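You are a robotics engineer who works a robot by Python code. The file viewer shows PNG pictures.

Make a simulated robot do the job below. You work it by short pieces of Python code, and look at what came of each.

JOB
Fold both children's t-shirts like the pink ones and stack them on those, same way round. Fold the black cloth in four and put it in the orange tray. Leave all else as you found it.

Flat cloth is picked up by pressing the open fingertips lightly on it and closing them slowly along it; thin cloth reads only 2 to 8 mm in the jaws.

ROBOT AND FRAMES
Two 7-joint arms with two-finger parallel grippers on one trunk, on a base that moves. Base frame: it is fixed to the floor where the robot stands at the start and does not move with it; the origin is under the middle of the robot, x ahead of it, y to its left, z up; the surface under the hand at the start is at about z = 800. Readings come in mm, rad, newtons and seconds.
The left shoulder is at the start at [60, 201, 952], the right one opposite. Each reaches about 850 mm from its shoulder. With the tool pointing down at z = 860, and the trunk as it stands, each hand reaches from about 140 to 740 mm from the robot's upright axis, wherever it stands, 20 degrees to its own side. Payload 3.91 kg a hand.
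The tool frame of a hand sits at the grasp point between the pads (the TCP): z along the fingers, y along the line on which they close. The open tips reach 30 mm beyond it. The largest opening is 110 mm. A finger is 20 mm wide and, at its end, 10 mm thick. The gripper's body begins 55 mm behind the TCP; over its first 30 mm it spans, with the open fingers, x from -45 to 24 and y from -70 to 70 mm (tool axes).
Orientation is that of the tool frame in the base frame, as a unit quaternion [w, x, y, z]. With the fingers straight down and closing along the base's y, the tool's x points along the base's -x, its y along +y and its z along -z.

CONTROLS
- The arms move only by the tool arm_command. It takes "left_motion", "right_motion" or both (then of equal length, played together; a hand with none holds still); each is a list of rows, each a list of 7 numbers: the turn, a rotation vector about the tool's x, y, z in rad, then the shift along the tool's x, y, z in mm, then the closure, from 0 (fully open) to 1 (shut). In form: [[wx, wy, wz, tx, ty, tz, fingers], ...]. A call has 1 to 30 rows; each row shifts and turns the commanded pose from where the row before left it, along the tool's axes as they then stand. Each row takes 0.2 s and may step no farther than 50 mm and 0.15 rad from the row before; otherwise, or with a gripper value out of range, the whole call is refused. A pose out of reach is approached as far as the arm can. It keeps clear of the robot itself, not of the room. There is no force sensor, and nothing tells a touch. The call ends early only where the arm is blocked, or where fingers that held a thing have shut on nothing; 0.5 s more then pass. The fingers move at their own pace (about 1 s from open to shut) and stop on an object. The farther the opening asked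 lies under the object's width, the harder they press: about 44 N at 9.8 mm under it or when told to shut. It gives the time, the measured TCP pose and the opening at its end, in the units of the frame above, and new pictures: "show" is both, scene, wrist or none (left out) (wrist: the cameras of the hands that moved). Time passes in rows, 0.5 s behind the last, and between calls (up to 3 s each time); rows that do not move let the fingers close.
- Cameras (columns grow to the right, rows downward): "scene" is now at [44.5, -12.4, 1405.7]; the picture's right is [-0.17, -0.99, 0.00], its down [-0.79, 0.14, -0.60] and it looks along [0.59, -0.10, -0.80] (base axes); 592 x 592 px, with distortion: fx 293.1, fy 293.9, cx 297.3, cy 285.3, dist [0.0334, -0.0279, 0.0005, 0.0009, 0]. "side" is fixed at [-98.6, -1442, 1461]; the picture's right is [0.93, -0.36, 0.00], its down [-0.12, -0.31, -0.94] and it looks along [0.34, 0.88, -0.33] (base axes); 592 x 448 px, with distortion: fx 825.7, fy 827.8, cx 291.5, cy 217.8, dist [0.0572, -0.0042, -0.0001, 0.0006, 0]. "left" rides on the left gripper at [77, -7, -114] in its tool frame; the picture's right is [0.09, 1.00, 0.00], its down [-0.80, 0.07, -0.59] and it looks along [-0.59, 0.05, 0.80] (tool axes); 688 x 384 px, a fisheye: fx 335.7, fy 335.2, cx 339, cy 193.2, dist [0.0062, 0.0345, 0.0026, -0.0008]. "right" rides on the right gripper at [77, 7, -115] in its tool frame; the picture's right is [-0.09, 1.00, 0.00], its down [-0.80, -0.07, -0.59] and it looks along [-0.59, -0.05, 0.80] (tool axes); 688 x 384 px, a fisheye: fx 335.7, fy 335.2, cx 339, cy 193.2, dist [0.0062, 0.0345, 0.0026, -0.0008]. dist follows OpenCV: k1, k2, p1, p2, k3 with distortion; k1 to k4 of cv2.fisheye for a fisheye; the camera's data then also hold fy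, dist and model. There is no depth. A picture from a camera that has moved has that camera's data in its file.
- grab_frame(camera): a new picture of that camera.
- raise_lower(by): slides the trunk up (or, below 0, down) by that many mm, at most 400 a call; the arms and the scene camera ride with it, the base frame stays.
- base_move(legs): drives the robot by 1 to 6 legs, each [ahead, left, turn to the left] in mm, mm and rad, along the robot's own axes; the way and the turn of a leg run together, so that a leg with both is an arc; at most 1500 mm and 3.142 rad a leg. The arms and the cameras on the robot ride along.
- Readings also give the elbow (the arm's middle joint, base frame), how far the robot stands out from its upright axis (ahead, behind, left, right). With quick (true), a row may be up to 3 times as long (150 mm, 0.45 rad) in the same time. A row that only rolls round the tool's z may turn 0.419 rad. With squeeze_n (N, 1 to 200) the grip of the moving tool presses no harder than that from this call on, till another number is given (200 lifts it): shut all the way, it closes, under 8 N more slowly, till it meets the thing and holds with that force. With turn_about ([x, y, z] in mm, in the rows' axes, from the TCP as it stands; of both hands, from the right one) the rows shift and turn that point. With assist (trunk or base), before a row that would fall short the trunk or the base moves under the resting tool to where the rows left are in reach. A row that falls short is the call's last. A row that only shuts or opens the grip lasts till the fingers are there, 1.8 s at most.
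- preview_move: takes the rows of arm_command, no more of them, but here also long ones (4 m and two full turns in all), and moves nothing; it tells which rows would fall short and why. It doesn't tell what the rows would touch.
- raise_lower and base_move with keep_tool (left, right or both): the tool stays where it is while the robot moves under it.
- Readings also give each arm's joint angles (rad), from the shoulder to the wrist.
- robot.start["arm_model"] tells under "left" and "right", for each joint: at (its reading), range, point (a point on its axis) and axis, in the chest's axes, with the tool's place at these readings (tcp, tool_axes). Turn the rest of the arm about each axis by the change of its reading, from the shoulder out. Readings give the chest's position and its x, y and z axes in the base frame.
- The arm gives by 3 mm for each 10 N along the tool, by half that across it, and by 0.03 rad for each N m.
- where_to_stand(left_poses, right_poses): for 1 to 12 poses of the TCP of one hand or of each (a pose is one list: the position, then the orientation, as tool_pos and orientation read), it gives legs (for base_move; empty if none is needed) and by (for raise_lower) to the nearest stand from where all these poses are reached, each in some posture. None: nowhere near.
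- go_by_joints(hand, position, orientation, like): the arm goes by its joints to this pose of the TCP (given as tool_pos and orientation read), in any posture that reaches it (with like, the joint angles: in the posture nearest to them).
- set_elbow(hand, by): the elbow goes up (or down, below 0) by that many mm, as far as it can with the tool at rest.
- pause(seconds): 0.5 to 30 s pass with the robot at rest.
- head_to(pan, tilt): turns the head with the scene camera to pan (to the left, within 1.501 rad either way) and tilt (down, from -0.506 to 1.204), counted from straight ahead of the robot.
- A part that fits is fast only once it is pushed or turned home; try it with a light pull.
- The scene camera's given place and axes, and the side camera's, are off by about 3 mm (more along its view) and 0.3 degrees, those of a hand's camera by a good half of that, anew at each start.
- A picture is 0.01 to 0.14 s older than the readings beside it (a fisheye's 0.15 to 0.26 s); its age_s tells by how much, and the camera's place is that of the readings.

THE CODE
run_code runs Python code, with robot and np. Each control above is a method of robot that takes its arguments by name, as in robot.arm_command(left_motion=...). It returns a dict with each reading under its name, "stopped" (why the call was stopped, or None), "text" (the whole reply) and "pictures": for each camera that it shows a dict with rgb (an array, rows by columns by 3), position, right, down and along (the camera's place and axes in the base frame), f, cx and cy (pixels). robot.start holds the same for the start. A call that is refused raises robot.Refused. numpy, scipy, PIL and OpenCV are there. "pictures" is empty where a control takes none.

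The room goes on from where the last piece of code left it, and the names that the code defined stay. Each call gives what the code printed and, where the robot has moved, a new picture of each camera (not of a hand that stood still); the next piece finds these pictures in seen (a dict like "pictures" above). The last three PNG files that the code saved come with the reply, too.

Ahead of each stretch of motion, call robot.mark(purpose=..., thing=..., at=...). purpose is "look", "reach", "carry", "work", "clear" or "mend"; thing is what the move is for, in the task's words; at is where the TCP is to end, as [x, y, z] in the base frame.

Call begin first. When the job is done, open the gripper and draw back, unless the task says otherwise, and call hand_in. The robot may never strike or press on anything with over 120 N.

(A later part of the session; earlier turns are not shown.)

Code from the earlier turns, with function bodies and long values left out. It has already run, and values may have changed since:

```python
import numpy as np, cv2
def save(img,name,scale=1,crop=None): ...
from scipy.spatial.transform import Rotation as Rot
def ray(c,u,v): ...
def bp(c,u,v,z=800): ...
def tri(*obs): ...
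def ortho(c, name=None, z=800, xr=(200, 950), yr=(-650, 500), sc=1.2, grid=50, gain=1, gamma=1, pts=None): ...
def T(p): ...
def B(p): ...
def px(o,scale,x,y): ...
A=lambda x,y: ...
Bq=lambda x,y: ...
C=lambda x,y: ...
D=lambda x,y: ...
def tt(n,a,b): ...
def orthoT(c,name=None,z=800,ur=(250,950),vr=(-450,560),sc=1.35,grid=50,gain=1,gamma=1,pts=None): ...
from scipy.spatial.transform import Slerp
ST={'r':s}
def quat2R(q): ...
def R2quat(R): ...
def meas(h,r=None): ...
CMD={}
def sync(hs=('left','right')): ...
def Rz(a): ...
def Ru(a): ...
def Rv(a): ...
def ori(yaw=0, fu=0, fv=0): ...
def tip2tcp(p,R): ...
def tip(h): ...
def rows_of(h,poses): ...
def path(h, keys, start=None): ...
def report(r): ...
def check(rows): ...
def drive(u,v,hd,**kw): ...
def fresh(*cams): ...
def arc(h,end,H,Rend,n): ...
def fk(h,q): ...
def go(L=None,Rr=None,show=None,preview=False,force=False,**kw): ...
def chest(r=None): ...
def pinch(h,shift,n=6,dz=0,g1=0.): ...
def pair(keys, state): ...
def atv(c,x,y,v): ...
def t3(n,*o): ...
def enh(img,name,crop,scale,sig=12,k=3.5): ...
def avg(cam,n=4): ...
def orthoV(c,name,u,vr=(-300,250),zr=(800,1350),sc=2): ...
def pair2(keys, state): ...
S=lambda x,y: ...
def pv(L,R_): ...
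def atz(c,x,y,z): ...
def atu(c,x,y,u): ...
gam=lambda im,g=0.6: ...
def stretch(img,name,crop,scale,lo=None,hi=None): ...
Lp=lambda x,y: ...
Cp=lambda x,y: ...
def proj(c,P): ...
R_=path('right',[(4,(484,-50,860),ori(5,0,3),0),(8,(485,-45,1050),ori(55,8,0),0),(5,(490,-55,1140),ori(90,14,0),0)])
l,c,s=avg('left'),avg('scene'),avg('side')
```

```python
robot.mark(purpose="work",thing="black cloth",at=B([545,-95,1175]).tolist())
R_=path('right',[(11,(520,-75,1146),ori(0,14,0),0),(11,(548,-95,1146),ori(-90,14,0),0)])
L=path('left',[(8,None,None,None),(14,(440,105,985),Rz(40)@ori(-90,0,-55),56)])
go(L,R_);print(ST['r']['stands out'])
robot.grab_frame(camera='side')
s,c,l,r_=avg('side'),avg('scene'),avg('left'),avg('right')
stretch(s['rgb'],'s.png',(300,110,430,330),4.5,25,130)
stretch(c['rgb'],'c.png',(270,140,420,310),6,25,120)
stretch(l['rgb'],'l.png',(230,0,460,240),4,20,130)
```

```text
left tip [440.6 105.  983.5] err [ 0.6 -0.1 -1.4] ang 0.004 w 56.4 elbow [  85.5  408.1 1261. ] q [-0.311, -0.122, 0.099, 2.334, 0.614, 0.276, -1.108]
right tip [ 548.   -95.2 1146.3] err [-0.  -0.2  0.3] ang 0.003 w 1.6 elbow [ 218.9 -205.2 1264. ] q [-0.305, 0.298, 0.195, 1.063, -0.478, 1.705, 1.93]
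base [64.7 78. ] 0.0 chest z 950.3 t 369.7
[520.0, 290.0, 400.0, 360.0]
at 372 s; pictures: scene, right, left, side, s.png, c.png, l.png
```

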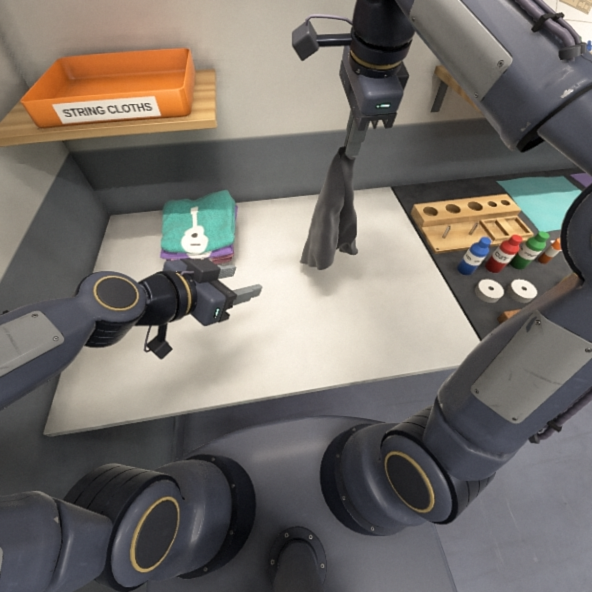

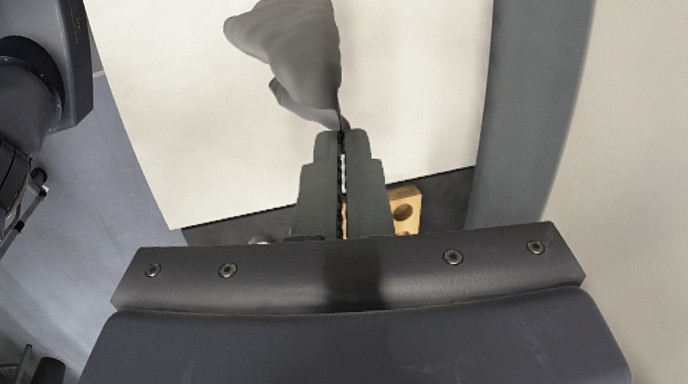

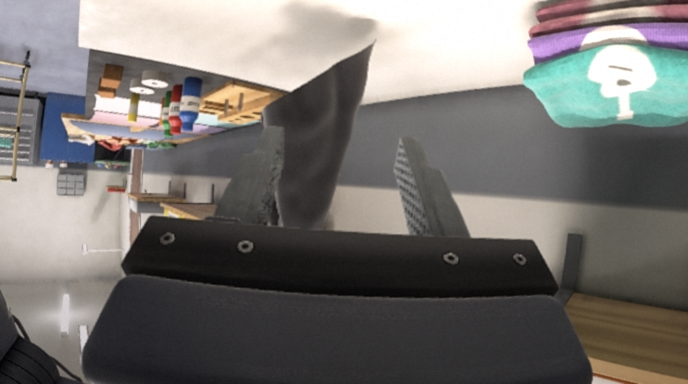

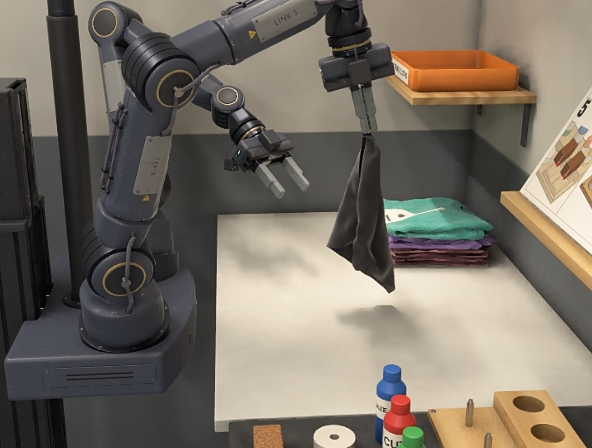

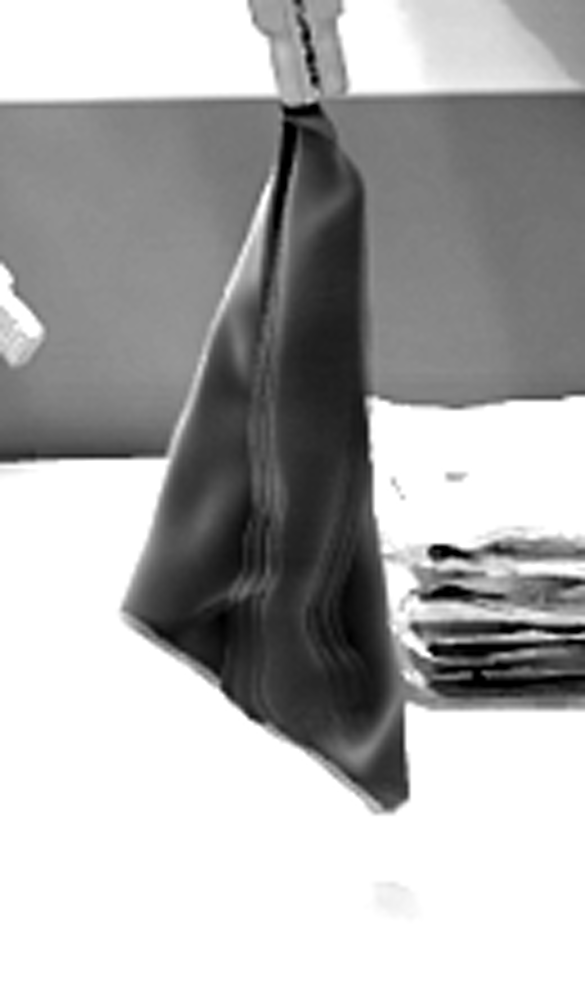

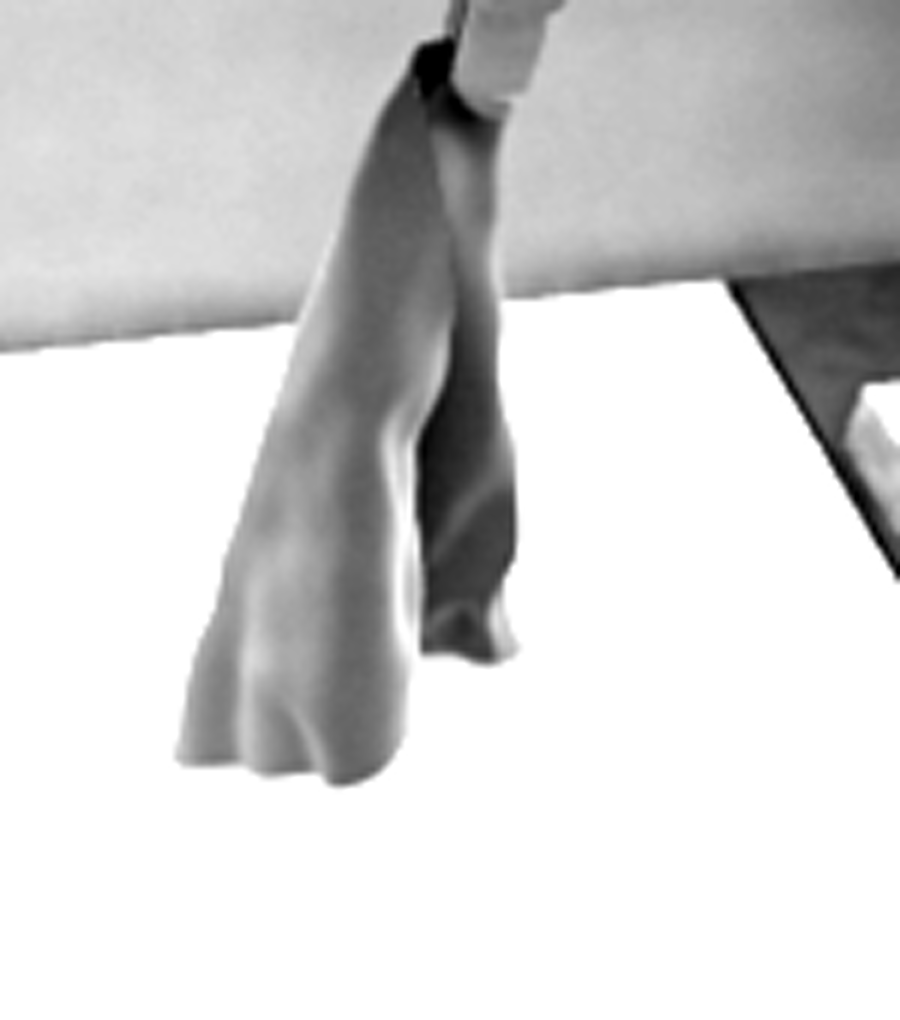

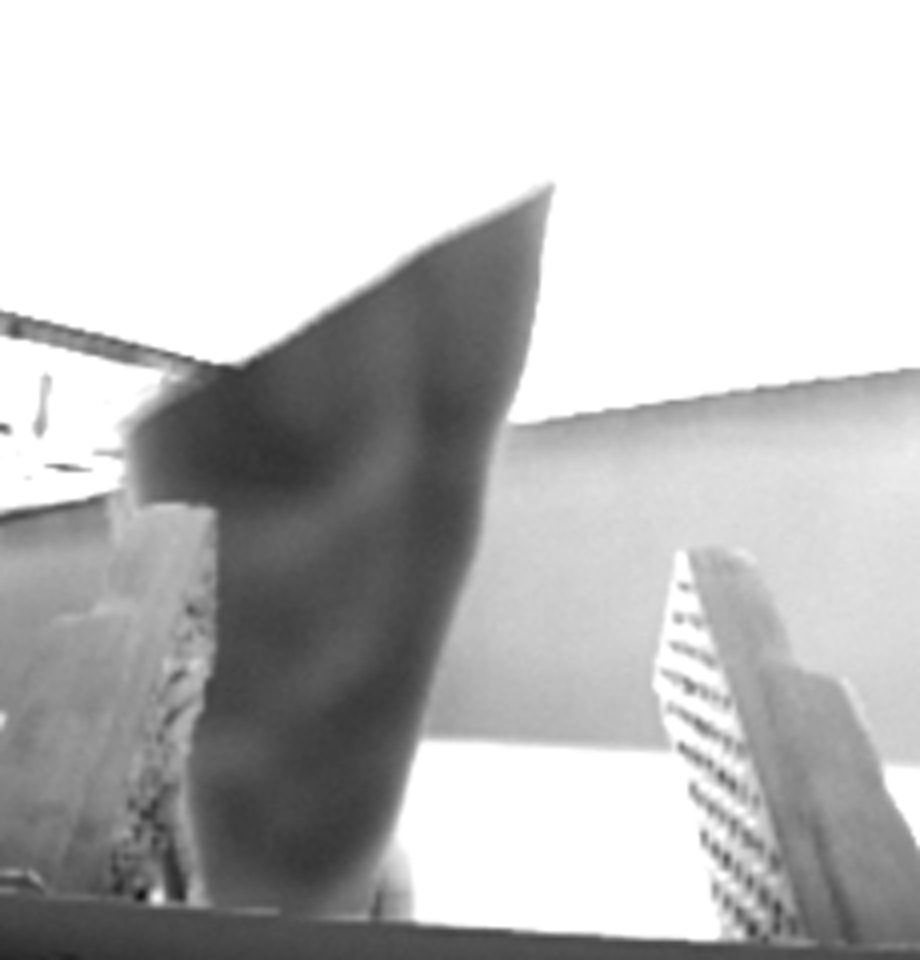

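```python
s,c,l,r_=fresh('side','scene','left','right')
s2,=fresh('side'); print(np.abs(s2['rgb'][130:300,320:400].astype(int)-s['rgb'][130:300,320:400]).mean())
s,c,l,r_=avg('side'),avg('scene'),avg('left'),avg('right')
stretch(s['rgb'],'s.png',(310,120,420,305),5.5,25,110)
stretch(c['rgb'],'c.png',(280,140,380,285),7,25,120)
stretch(r_['rgb'],'r.png',(200,0,380,140),6,30,150)
```

```text
0.7679166666666667
at 372 s; pictures: s.png, c.png, r.png
```

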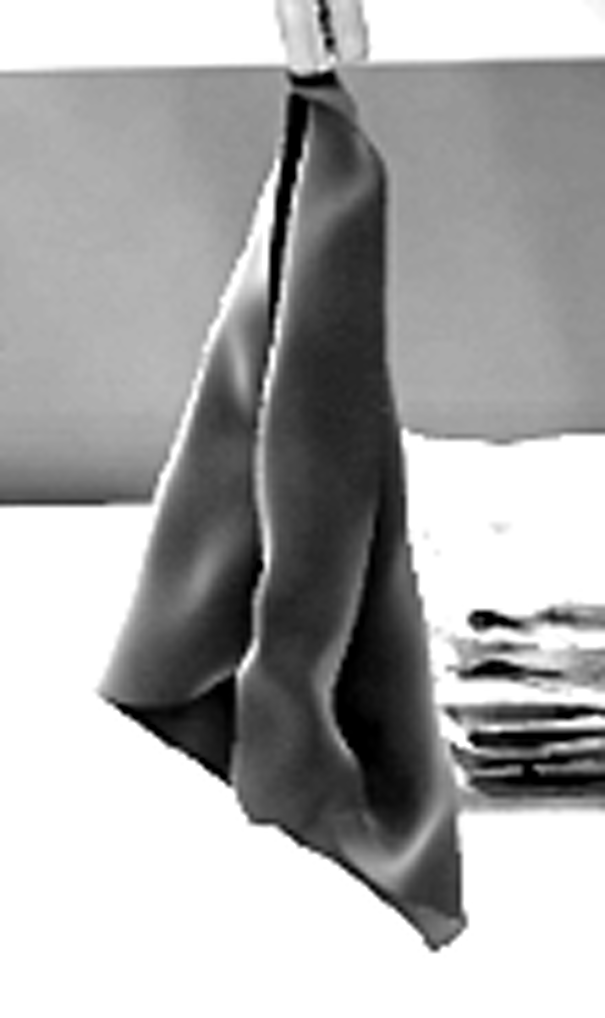

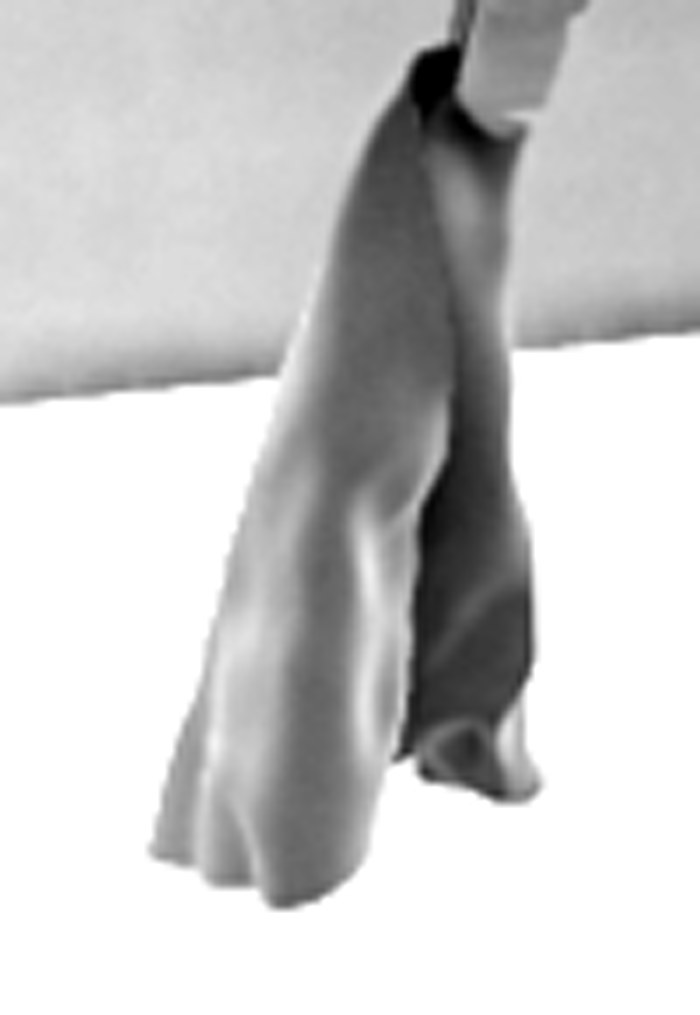

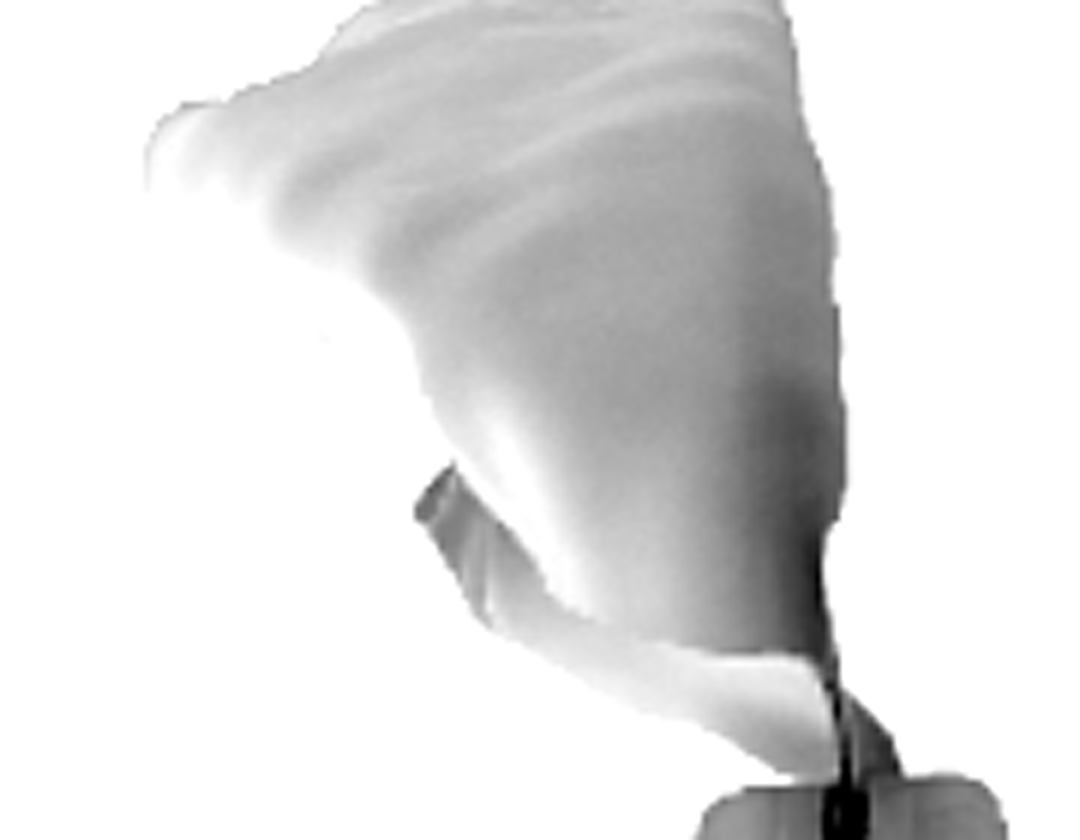

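```python
Sp=lambda x,y:(s,310+x/5.5,120+y/5.5); Cp=lambda x,y:(c,280+x/7,140+y/7); Rp=lambda x,y:(r_,200+x/6,y/6)
t3('U front',Sp(100,692),Cp(280,905))
t3('U front r',Sp(100,692),Rp(150,160))
t3('strip fold',Sp(250,820),Cp(422,772))
t3('strip fold r',Sp(250,820),Rp(418,515))
t3('strip corner',Sp(372,825),Cp(540,787))
t3('strip corner2',Sp(300,835),Cp(515,800))
t3('inner corner',Sp(238,672),Cp(395,760))
t3('bottom',Sp(435,945),(l,374,43))
enh(s['rgb'],'s.png',(322,205,402,300),10)
enh(c['rgb'],'c.png',(296,215,366,275),14)
```

```text
U front [490.2 -48.6 927. ] [1.1, 1.1]
U front r [487.8 -50.4 927.2] [1.3, 1.3]
strip fold [ 536.8 -109.3  912.5] [10.1, 10.1]
strip fold r [ 523.8 -128.   913.6] [2.3, 2.3]
strip corner [ 552.2 -148.1  911.8] [11.0, 11.0]
strip corner2 [ 538.3 -137.7  910.4] [2.6, 2.6]
inner corner [526.6 -90.8 947.4] [1.1, 1.1]
bottom [607.9 -32.9 827.4] [2.5, 2.5]
at 372 s; pictures: s.png, c.png
```

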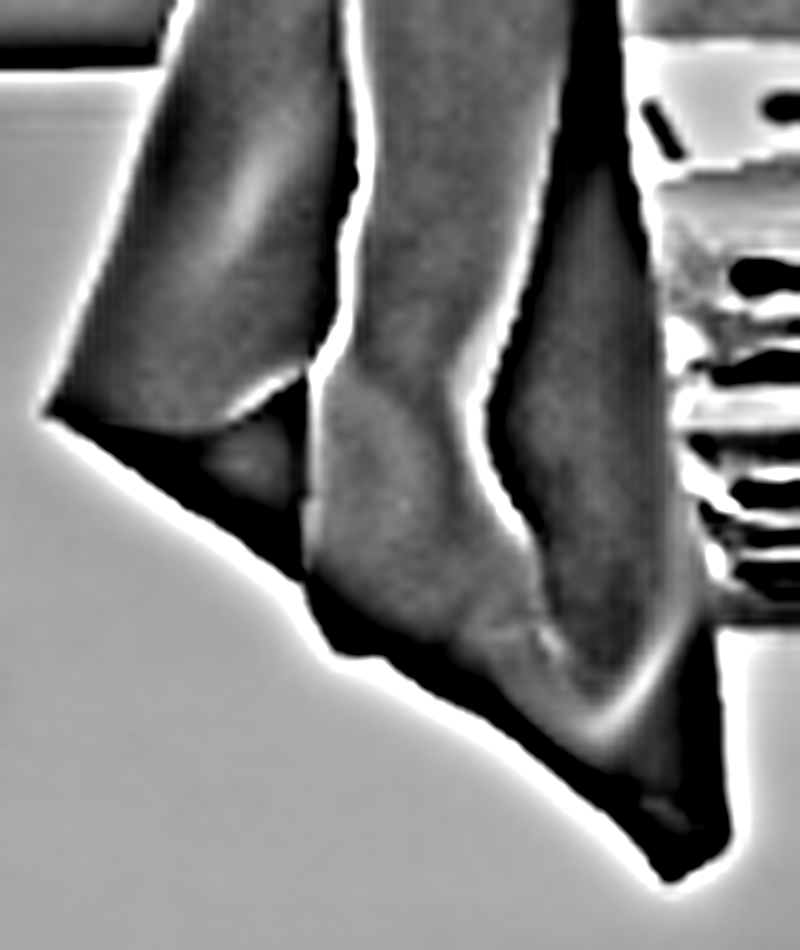

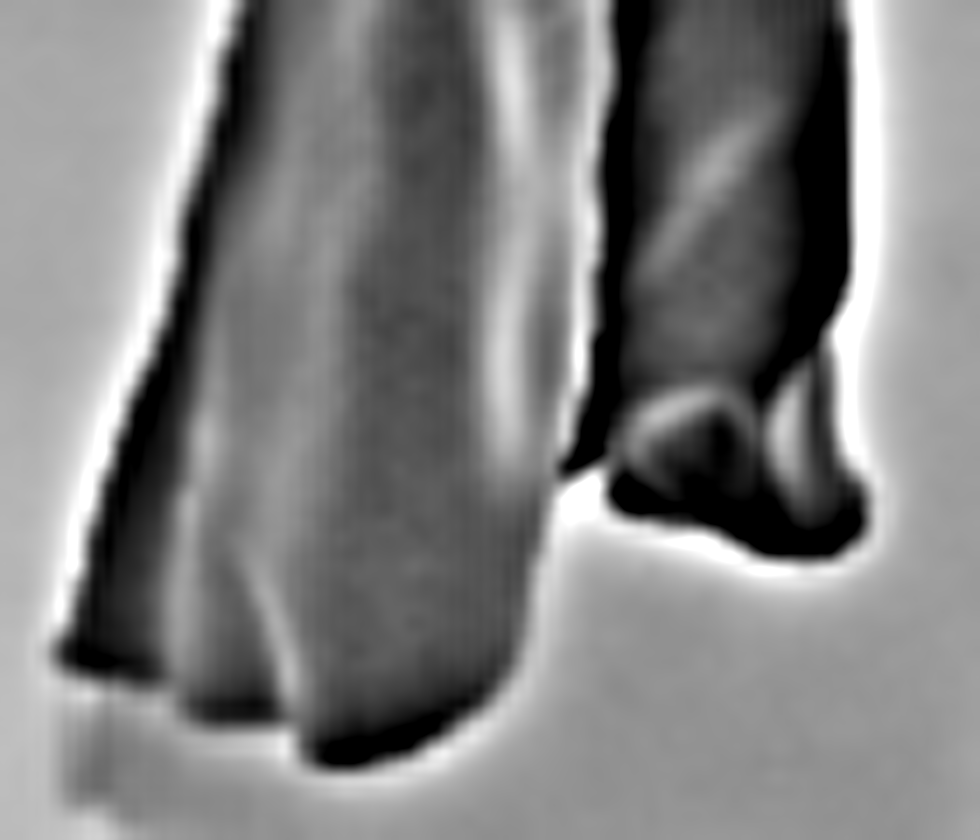

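```python
print([T(bp(*Rp(x,y),z)) for x,y,z in((380,0,912),(320,60,917),(220,100,923),(170,115,926),(148,175,929),(200,205,933),(270,225,938))])
print([T(bp(*Cp(x,y),z)) for x,y,z in((210,882,912),(258,885,920),(280,907,926),(330,890,928),(365,850,931),(388,780,942))])
print(T(l['position']),T(r_['position']))
```

```text
[array([529.8, -30.8, 912. ]), array([517.8, -39.4, 917. ]), array([499.9, -42.7, 923. ]), array([491.2, -43.3, 926. ]), array([485.9, -52.5, 929. ]), array([493.9, -59.1, 933. ]), array([505.1, -64.3, 938. ])]
[array([516.5, -32.6, 912. ]), array([506.2, -45.4, 920. ]), array([491.6, -48.7, 926. ]), array([493.9, -64.6, 928. ]), array([505.2, -78. , 931. ]), array([522.4, -88.4, 942. ])]
[ 330.9  224.8 1004.1] [ 518.7  -18.1 1288.3]
at 372 s; pictures: none, as the robot has not moved
```

```python
robot.mark(purpose="reach",thing="black cloth",at=B([487,-52,955]).tolist())
RG=Rz(76)@ori(-90,0,-55);z=RG[:,2];G=np.array([511,-57,937.])
L=path('left',[(8,G-70*z+[0,6,0],RG,62),(5,G,RG,62)])
go(L)
s,c,l,r_=fresh('side','scene','left','right')
stretch(s['rgb'],'s.png',(270,170,420,305),6,25,170)
stretch(l['rgb'],'l.png',(230,20,460,240),4,20,150)
save(gam(r_['rgb']),'r.png',4,(120,0,400,150))
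```

```text
left tip [511.6 -57.2 936.1] err [ 0.6 -0.3 -0.8] ang 0.003 w 62.4 elbow [ 111.1  130.2 1253. ] q [1.517, -0.815, 2.313, 1.922, -1.054, 0.279, 1.684]
right tip [ 547.9  -96.4 1145.7] err [-0.2 -1.5 -0.3] ang 0.006 w 1.6 elbow [ 217.9 -205.3 1265. ] q [-0.304, 0.295, 0.195, 1.068, -0.478, 1.702, 1.927]
base [64.7 78. ] 0.0 chest z 950.6 t 376.6
at 377 s; pictures: scene, left, side, s.png, l.png, r.png
```

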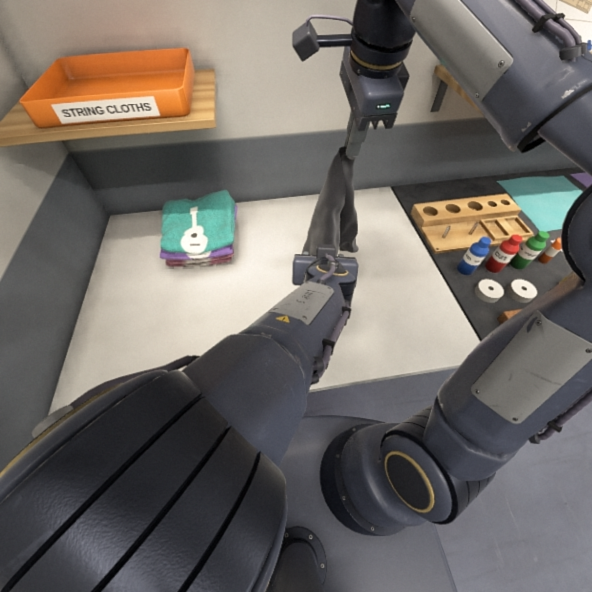

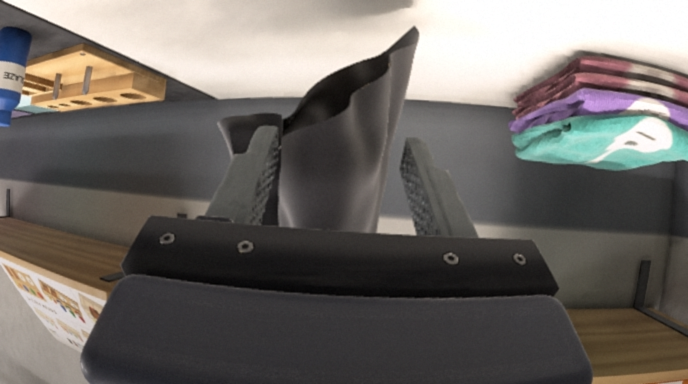

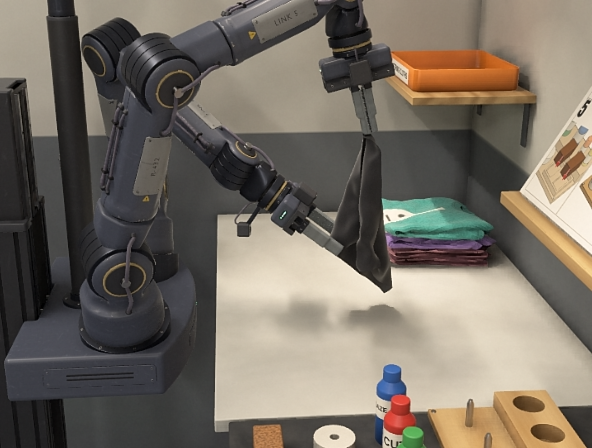

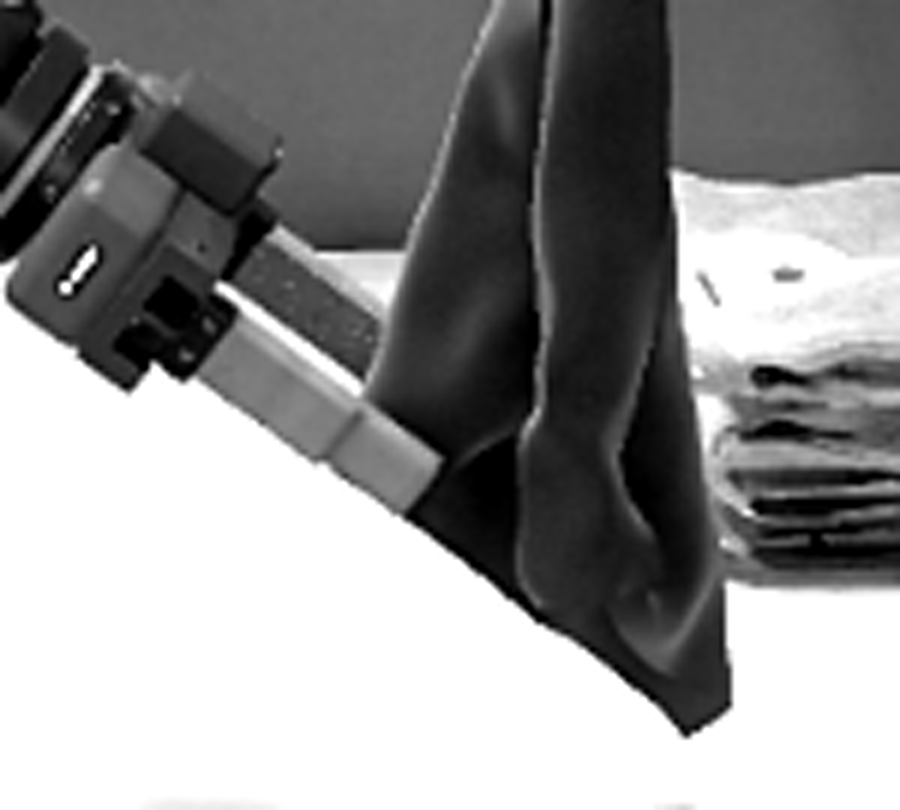

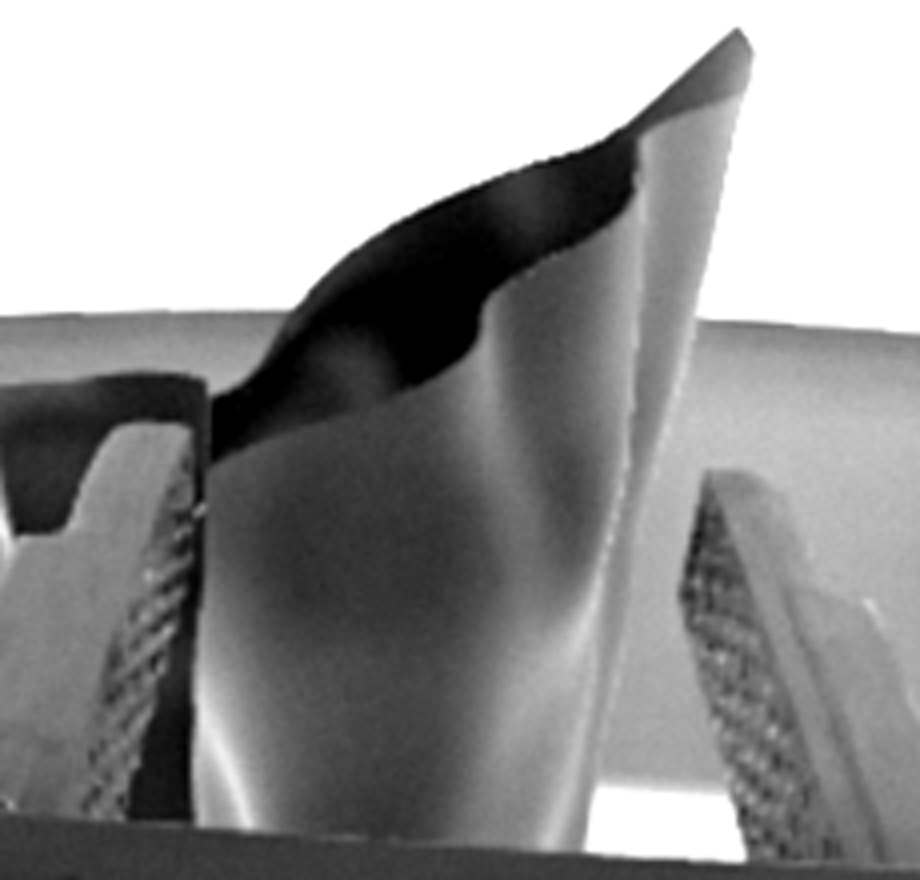

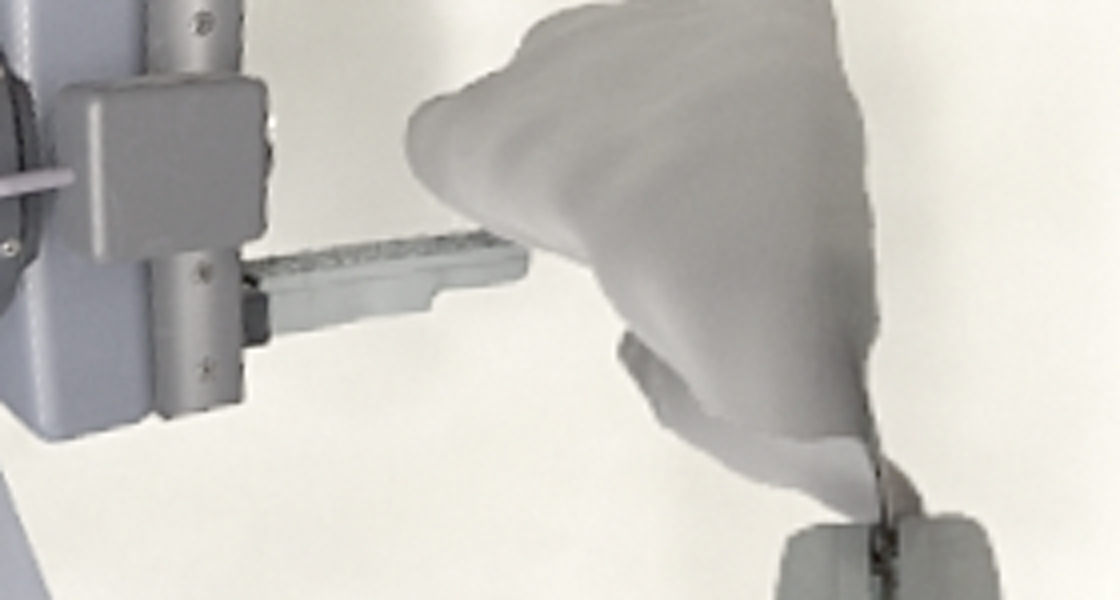

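```python
L=path('left',[(2,G+[6,-4,0],None,56),(5,G+[9,-5,0],None,0),(2,None,None,0)])
go(L)
s,c,l,r_=fresh('side','scene','left','right')
stretch(s['rgb'],'s.png',(270,170,420,305),6,25,170)
stretch(l['rgb'],'l.png',(230,20,460,240),4,20,150)
save(gam(r_['rgb']),'r.png',4,(120,0,400,150))
```

```text
left tip [520.4 -62.7 935.6] err [ 0.5 -0.6 -1.3] ang 0.004 w 2.4 elbow [ 118.8  125.1 1251. ] q [1.548, -0.831, 2.327, 1.89, -1.037, 0.276, 1.663]
right tip [ 547.8  -96.6 1145.5] err [-0.2 -1.6 -0.5] ang 0.003 w 1.6 elbow [ 217.9 -205.3 1265. ] q [-0.304, 0.297, 0.195, 1.068, -0.478, 1.702, 1.927]
base [64.7 78. ] 0.0 chest z 950.5 t 384.4
at 384 s; pictures: scene, left, side, s.png, l.png, r.png
```

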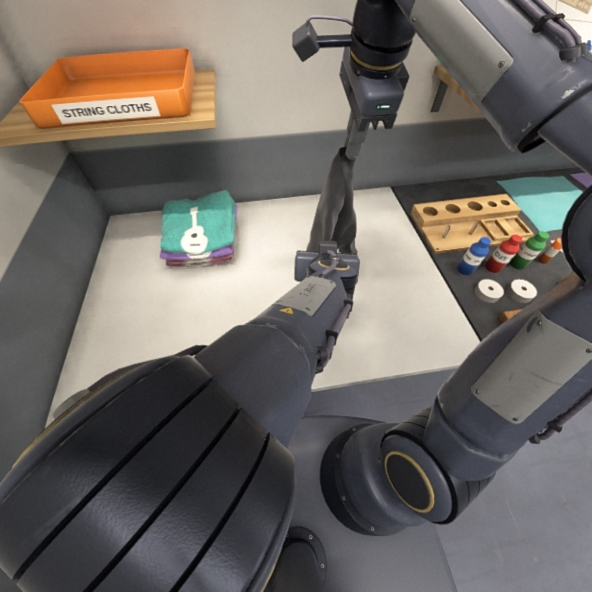

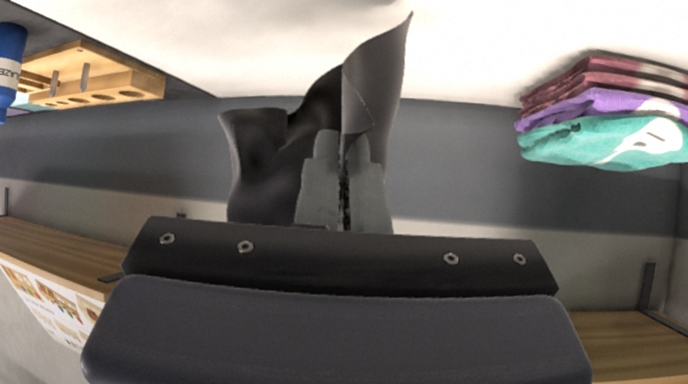

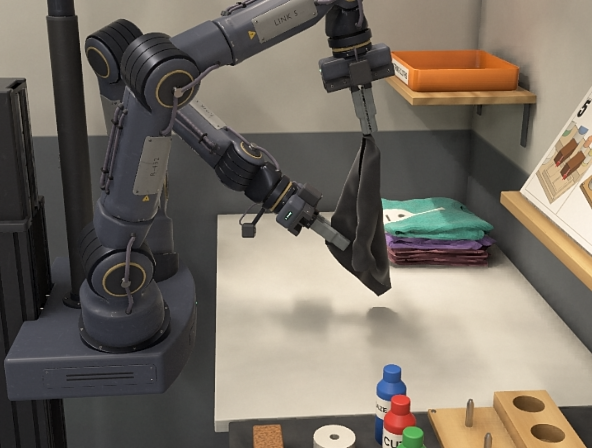

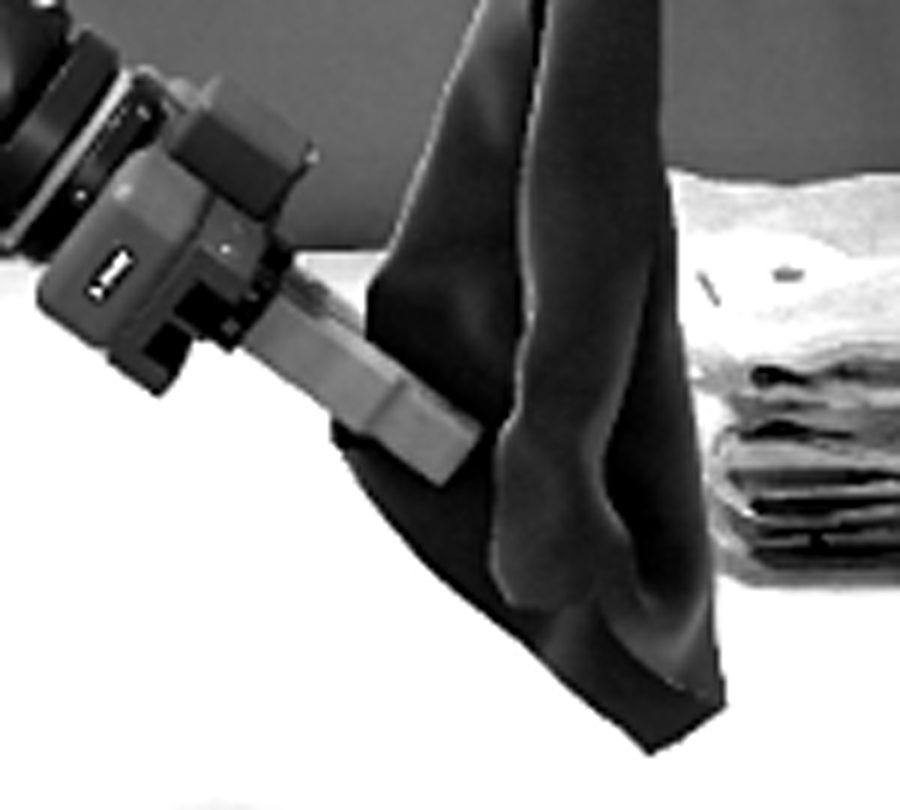

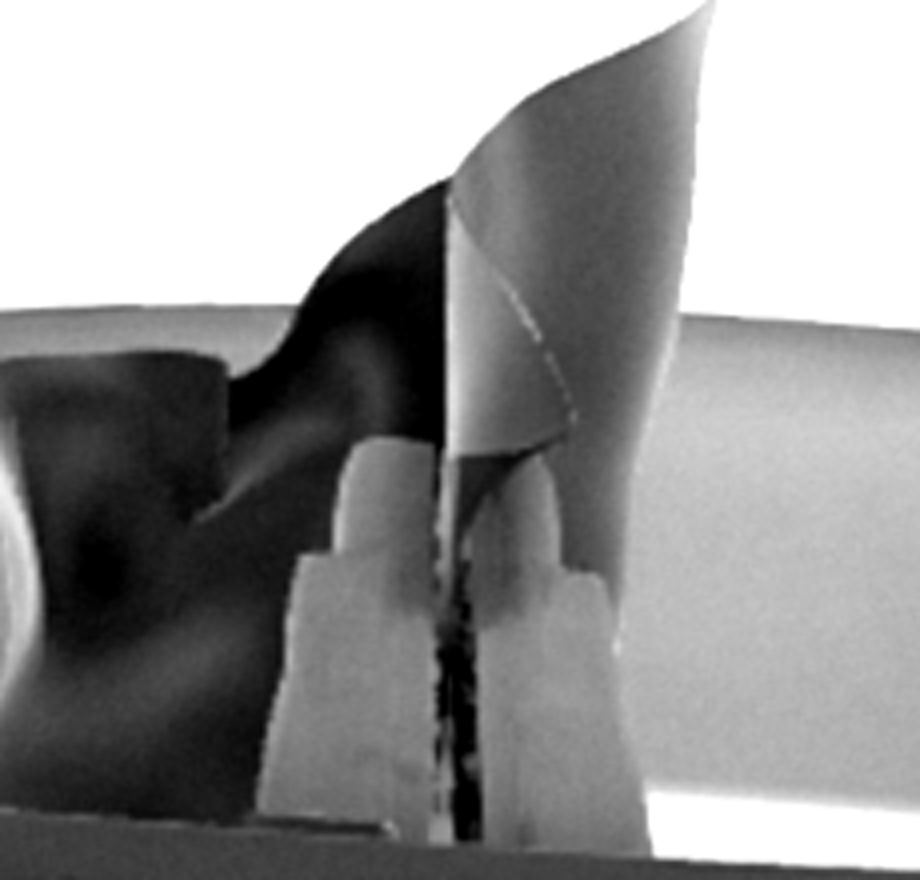

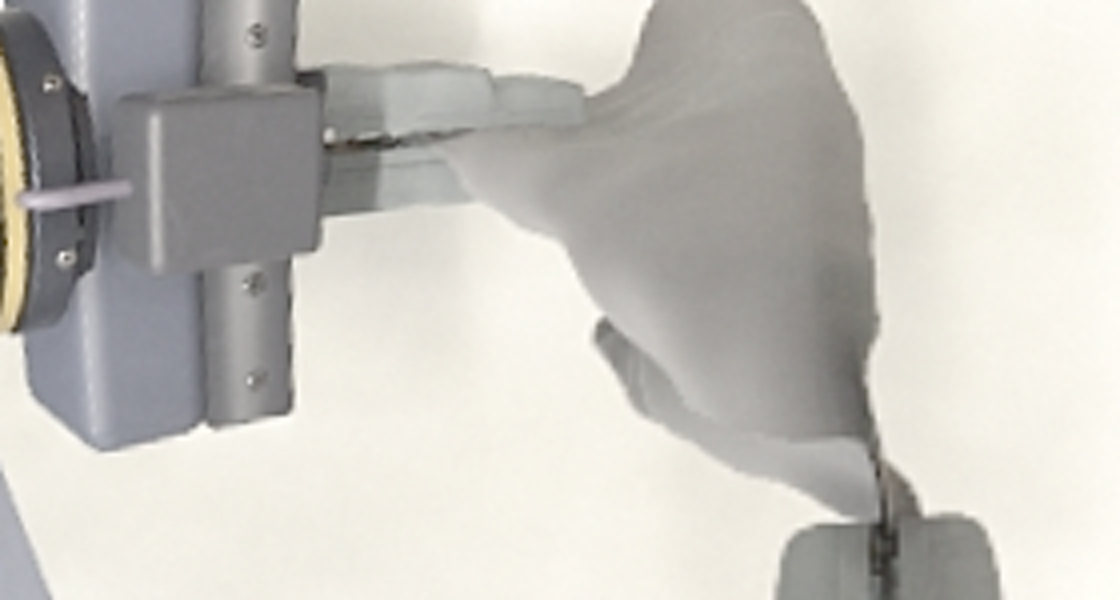

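```python
a0=tip('right');b0=tip('left');D=np.linalg.norm(a0-b0);print(D)
def spread(n,aend,dend,Rl,Rr,D1):
    a0=tip('right');d0=tip('left')-a0;D0=np.linalg.norm(d0);d0/=D0;dend=np.array(dend,float);dend/=np.linalg.norm(dend)
    ax=np.cross(d0,dend);an=np.arcsin(np.linalg.norm(ax));ax/=np.linalg.norm(ax)
    if d0@dend<0: an=np.pi-an
    sl=Slerp([0,1],Rot.from_matrix([CMD['left'][1],Rl]));sr=Slerp([0,1],Rot.from_matrix([CMD['right'][1],Rr]));L=[];R_=[]
    for i in range(1,n+1):
        t=i/n;e=.6*t+.4*(1-np.cos(np.pi*t))/2
        a=a0+(np.array(aend)-a0)*e;b=a+Rot.from_rotvec(ax*an*e).apply(d0)*(D0+(D1-D0)*e-8*np.sin(np.pi*e))
        A=sl(e).as_matrix();Bm=sr(e).as_matrix();L.append((tip2tcp(b,A),A,0.));R_.append((tip2tcp(a,Bm),Bm,0.))
    return L,R_
L,R_=spread(16,(530,-90,1095),(0,205,-45),ori(-90,12,0),ori(-90,12,25),210)
go(L,R_,preview=True)
```

```text
214.35512396585605
left 16 rows; max (17.2, 0.116)
right 16 rows; max (4.3, 0.033)
every row is in reach
at 384 s; pictures: scene, side
```

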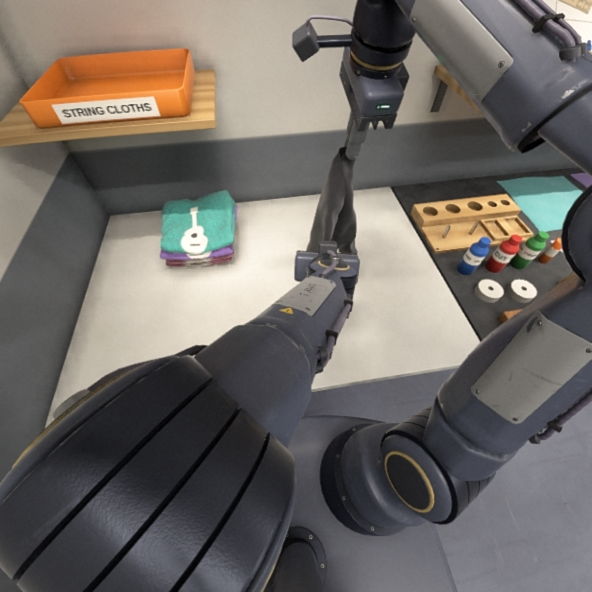

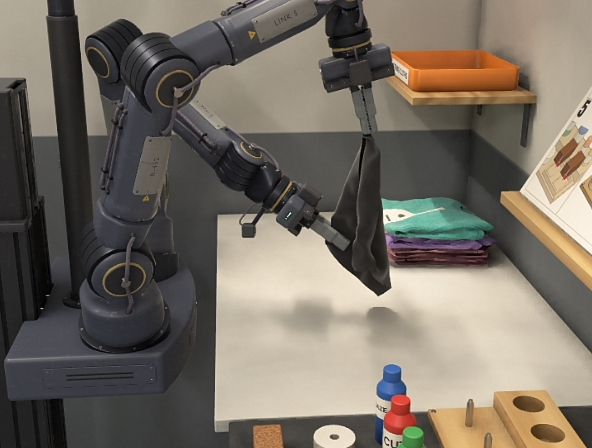

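```python
robot.mark(purpose="work",thing="black cloth",at=B([525,115,1080]).tolist())
go(L,R_);print(ST['r']['stands out'])
robot.grab_frame(camera='side')
s,c,l,r_=fresh('side','scene','left','right')
stretch(s['rgb'],'s.png',(290,130,420,320),5,25,150)
stretch(c['rgb'],'c.png',(190,140,400,320),5,25,130)
```

```text
left tip [ 529.9  115.  1049.5] err [-0.1 -0.3 -0.5] ang 0.006 w 2.4 elbow [ 186.   223.8 1278. ] q [1.923, -0.552, 2.232, 1.333, 0.021, 1.381, -1.204]
right tip [ 530.4  -89.6 1095. ] err [0.4 0.4 0. ] ang 0.004 w 1.6 elbow [ 173.4 -234.9 1265. ] q [-0.038, 0.147, 0.159, 1.361, 0.021, 1.412, 1.772]
base [64.7 78. ] 0.0 chest z 950.1 t 388.7
[500.0, 290.0, 290.0, 380.0]
at 389 s; pictures: scene, right, left, side, s.png, c.png
```

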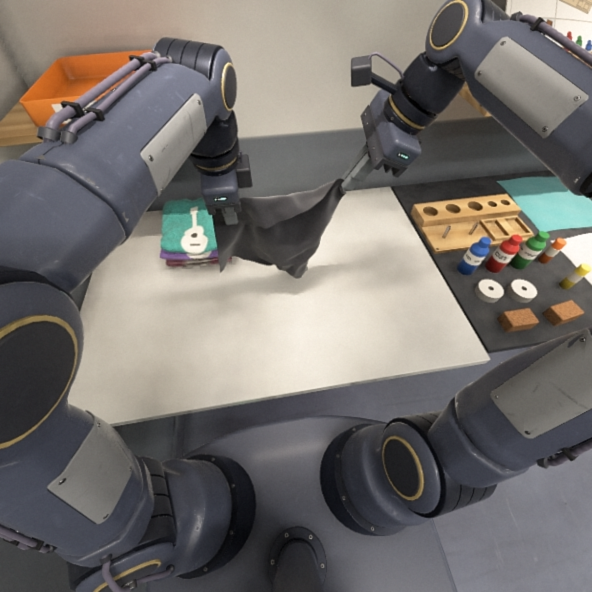

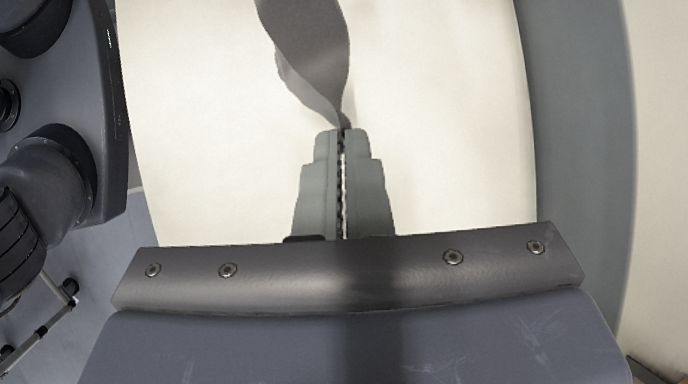

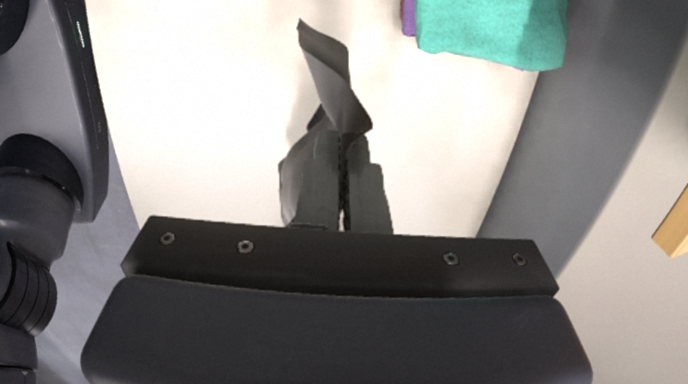

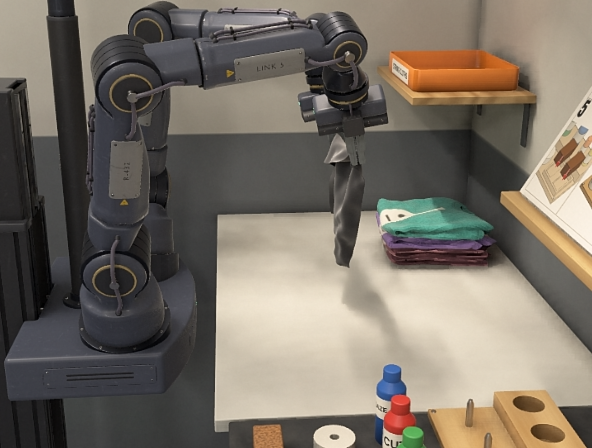

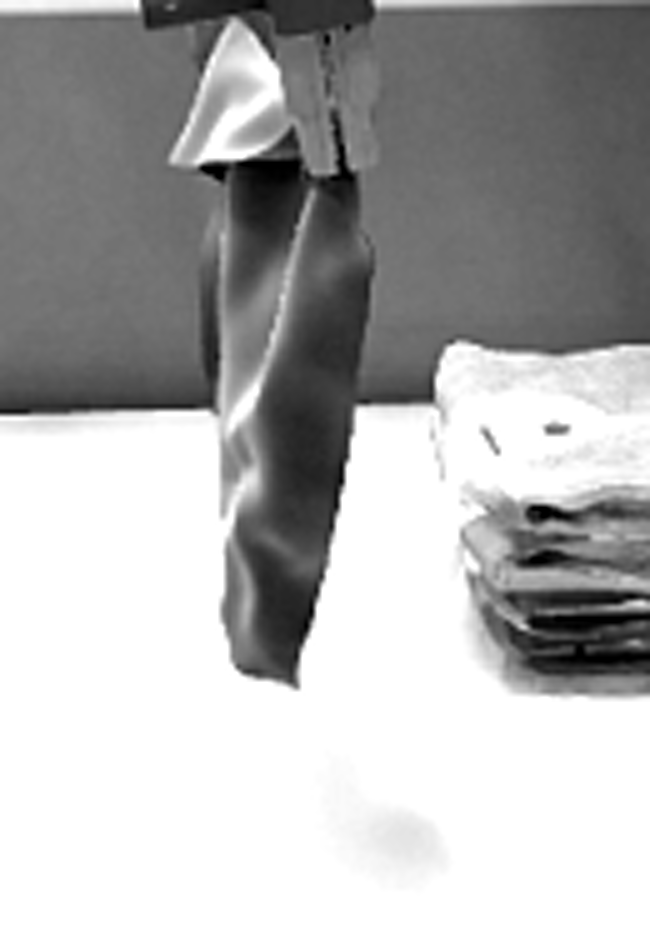

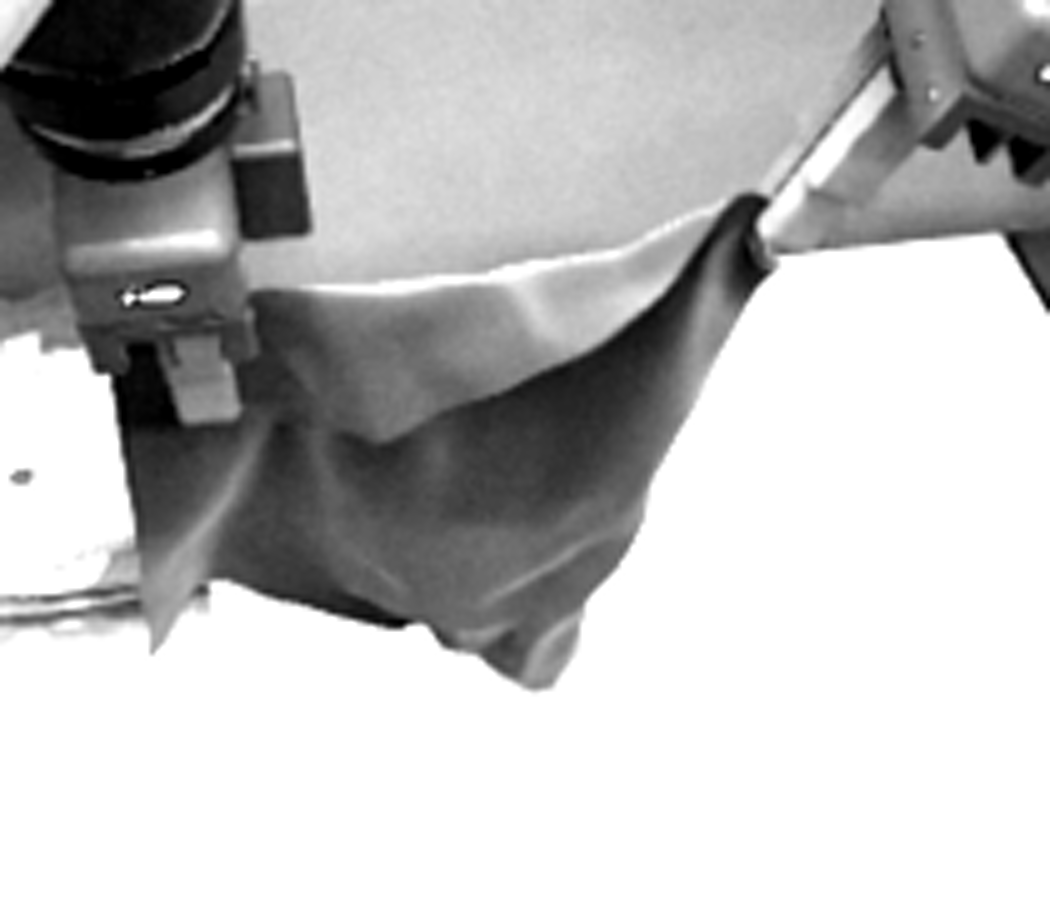

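```python
s,c,l,r_=fresh('side','scene','left','right')
s,c,l,r_=avg('side'),avg('scene'),avg('left'),avg('right')
stretch(c['rgb'],'c.png',(250,215,335,290),12,30,120)
stretch(s['rgb'],'s.png',(322,190,372,275),11,25,130)
t3('Z',(c,220.6,270.5),(l,299,19))
t3('R',(c,298,278),(s,349.6,267.6))
t3('flap corner',(c,266,228.5),(s,324,162.6))
```

```text
Z [521.2 157.9 930.1] [1.0, 1.0]
R [532.   -8.  862.7] [4.7, 4.7]
flap corner [ 494.    53.7 1052.8] [2.0, 2.0]
at 389 s; pictures: c.png, s.png
```

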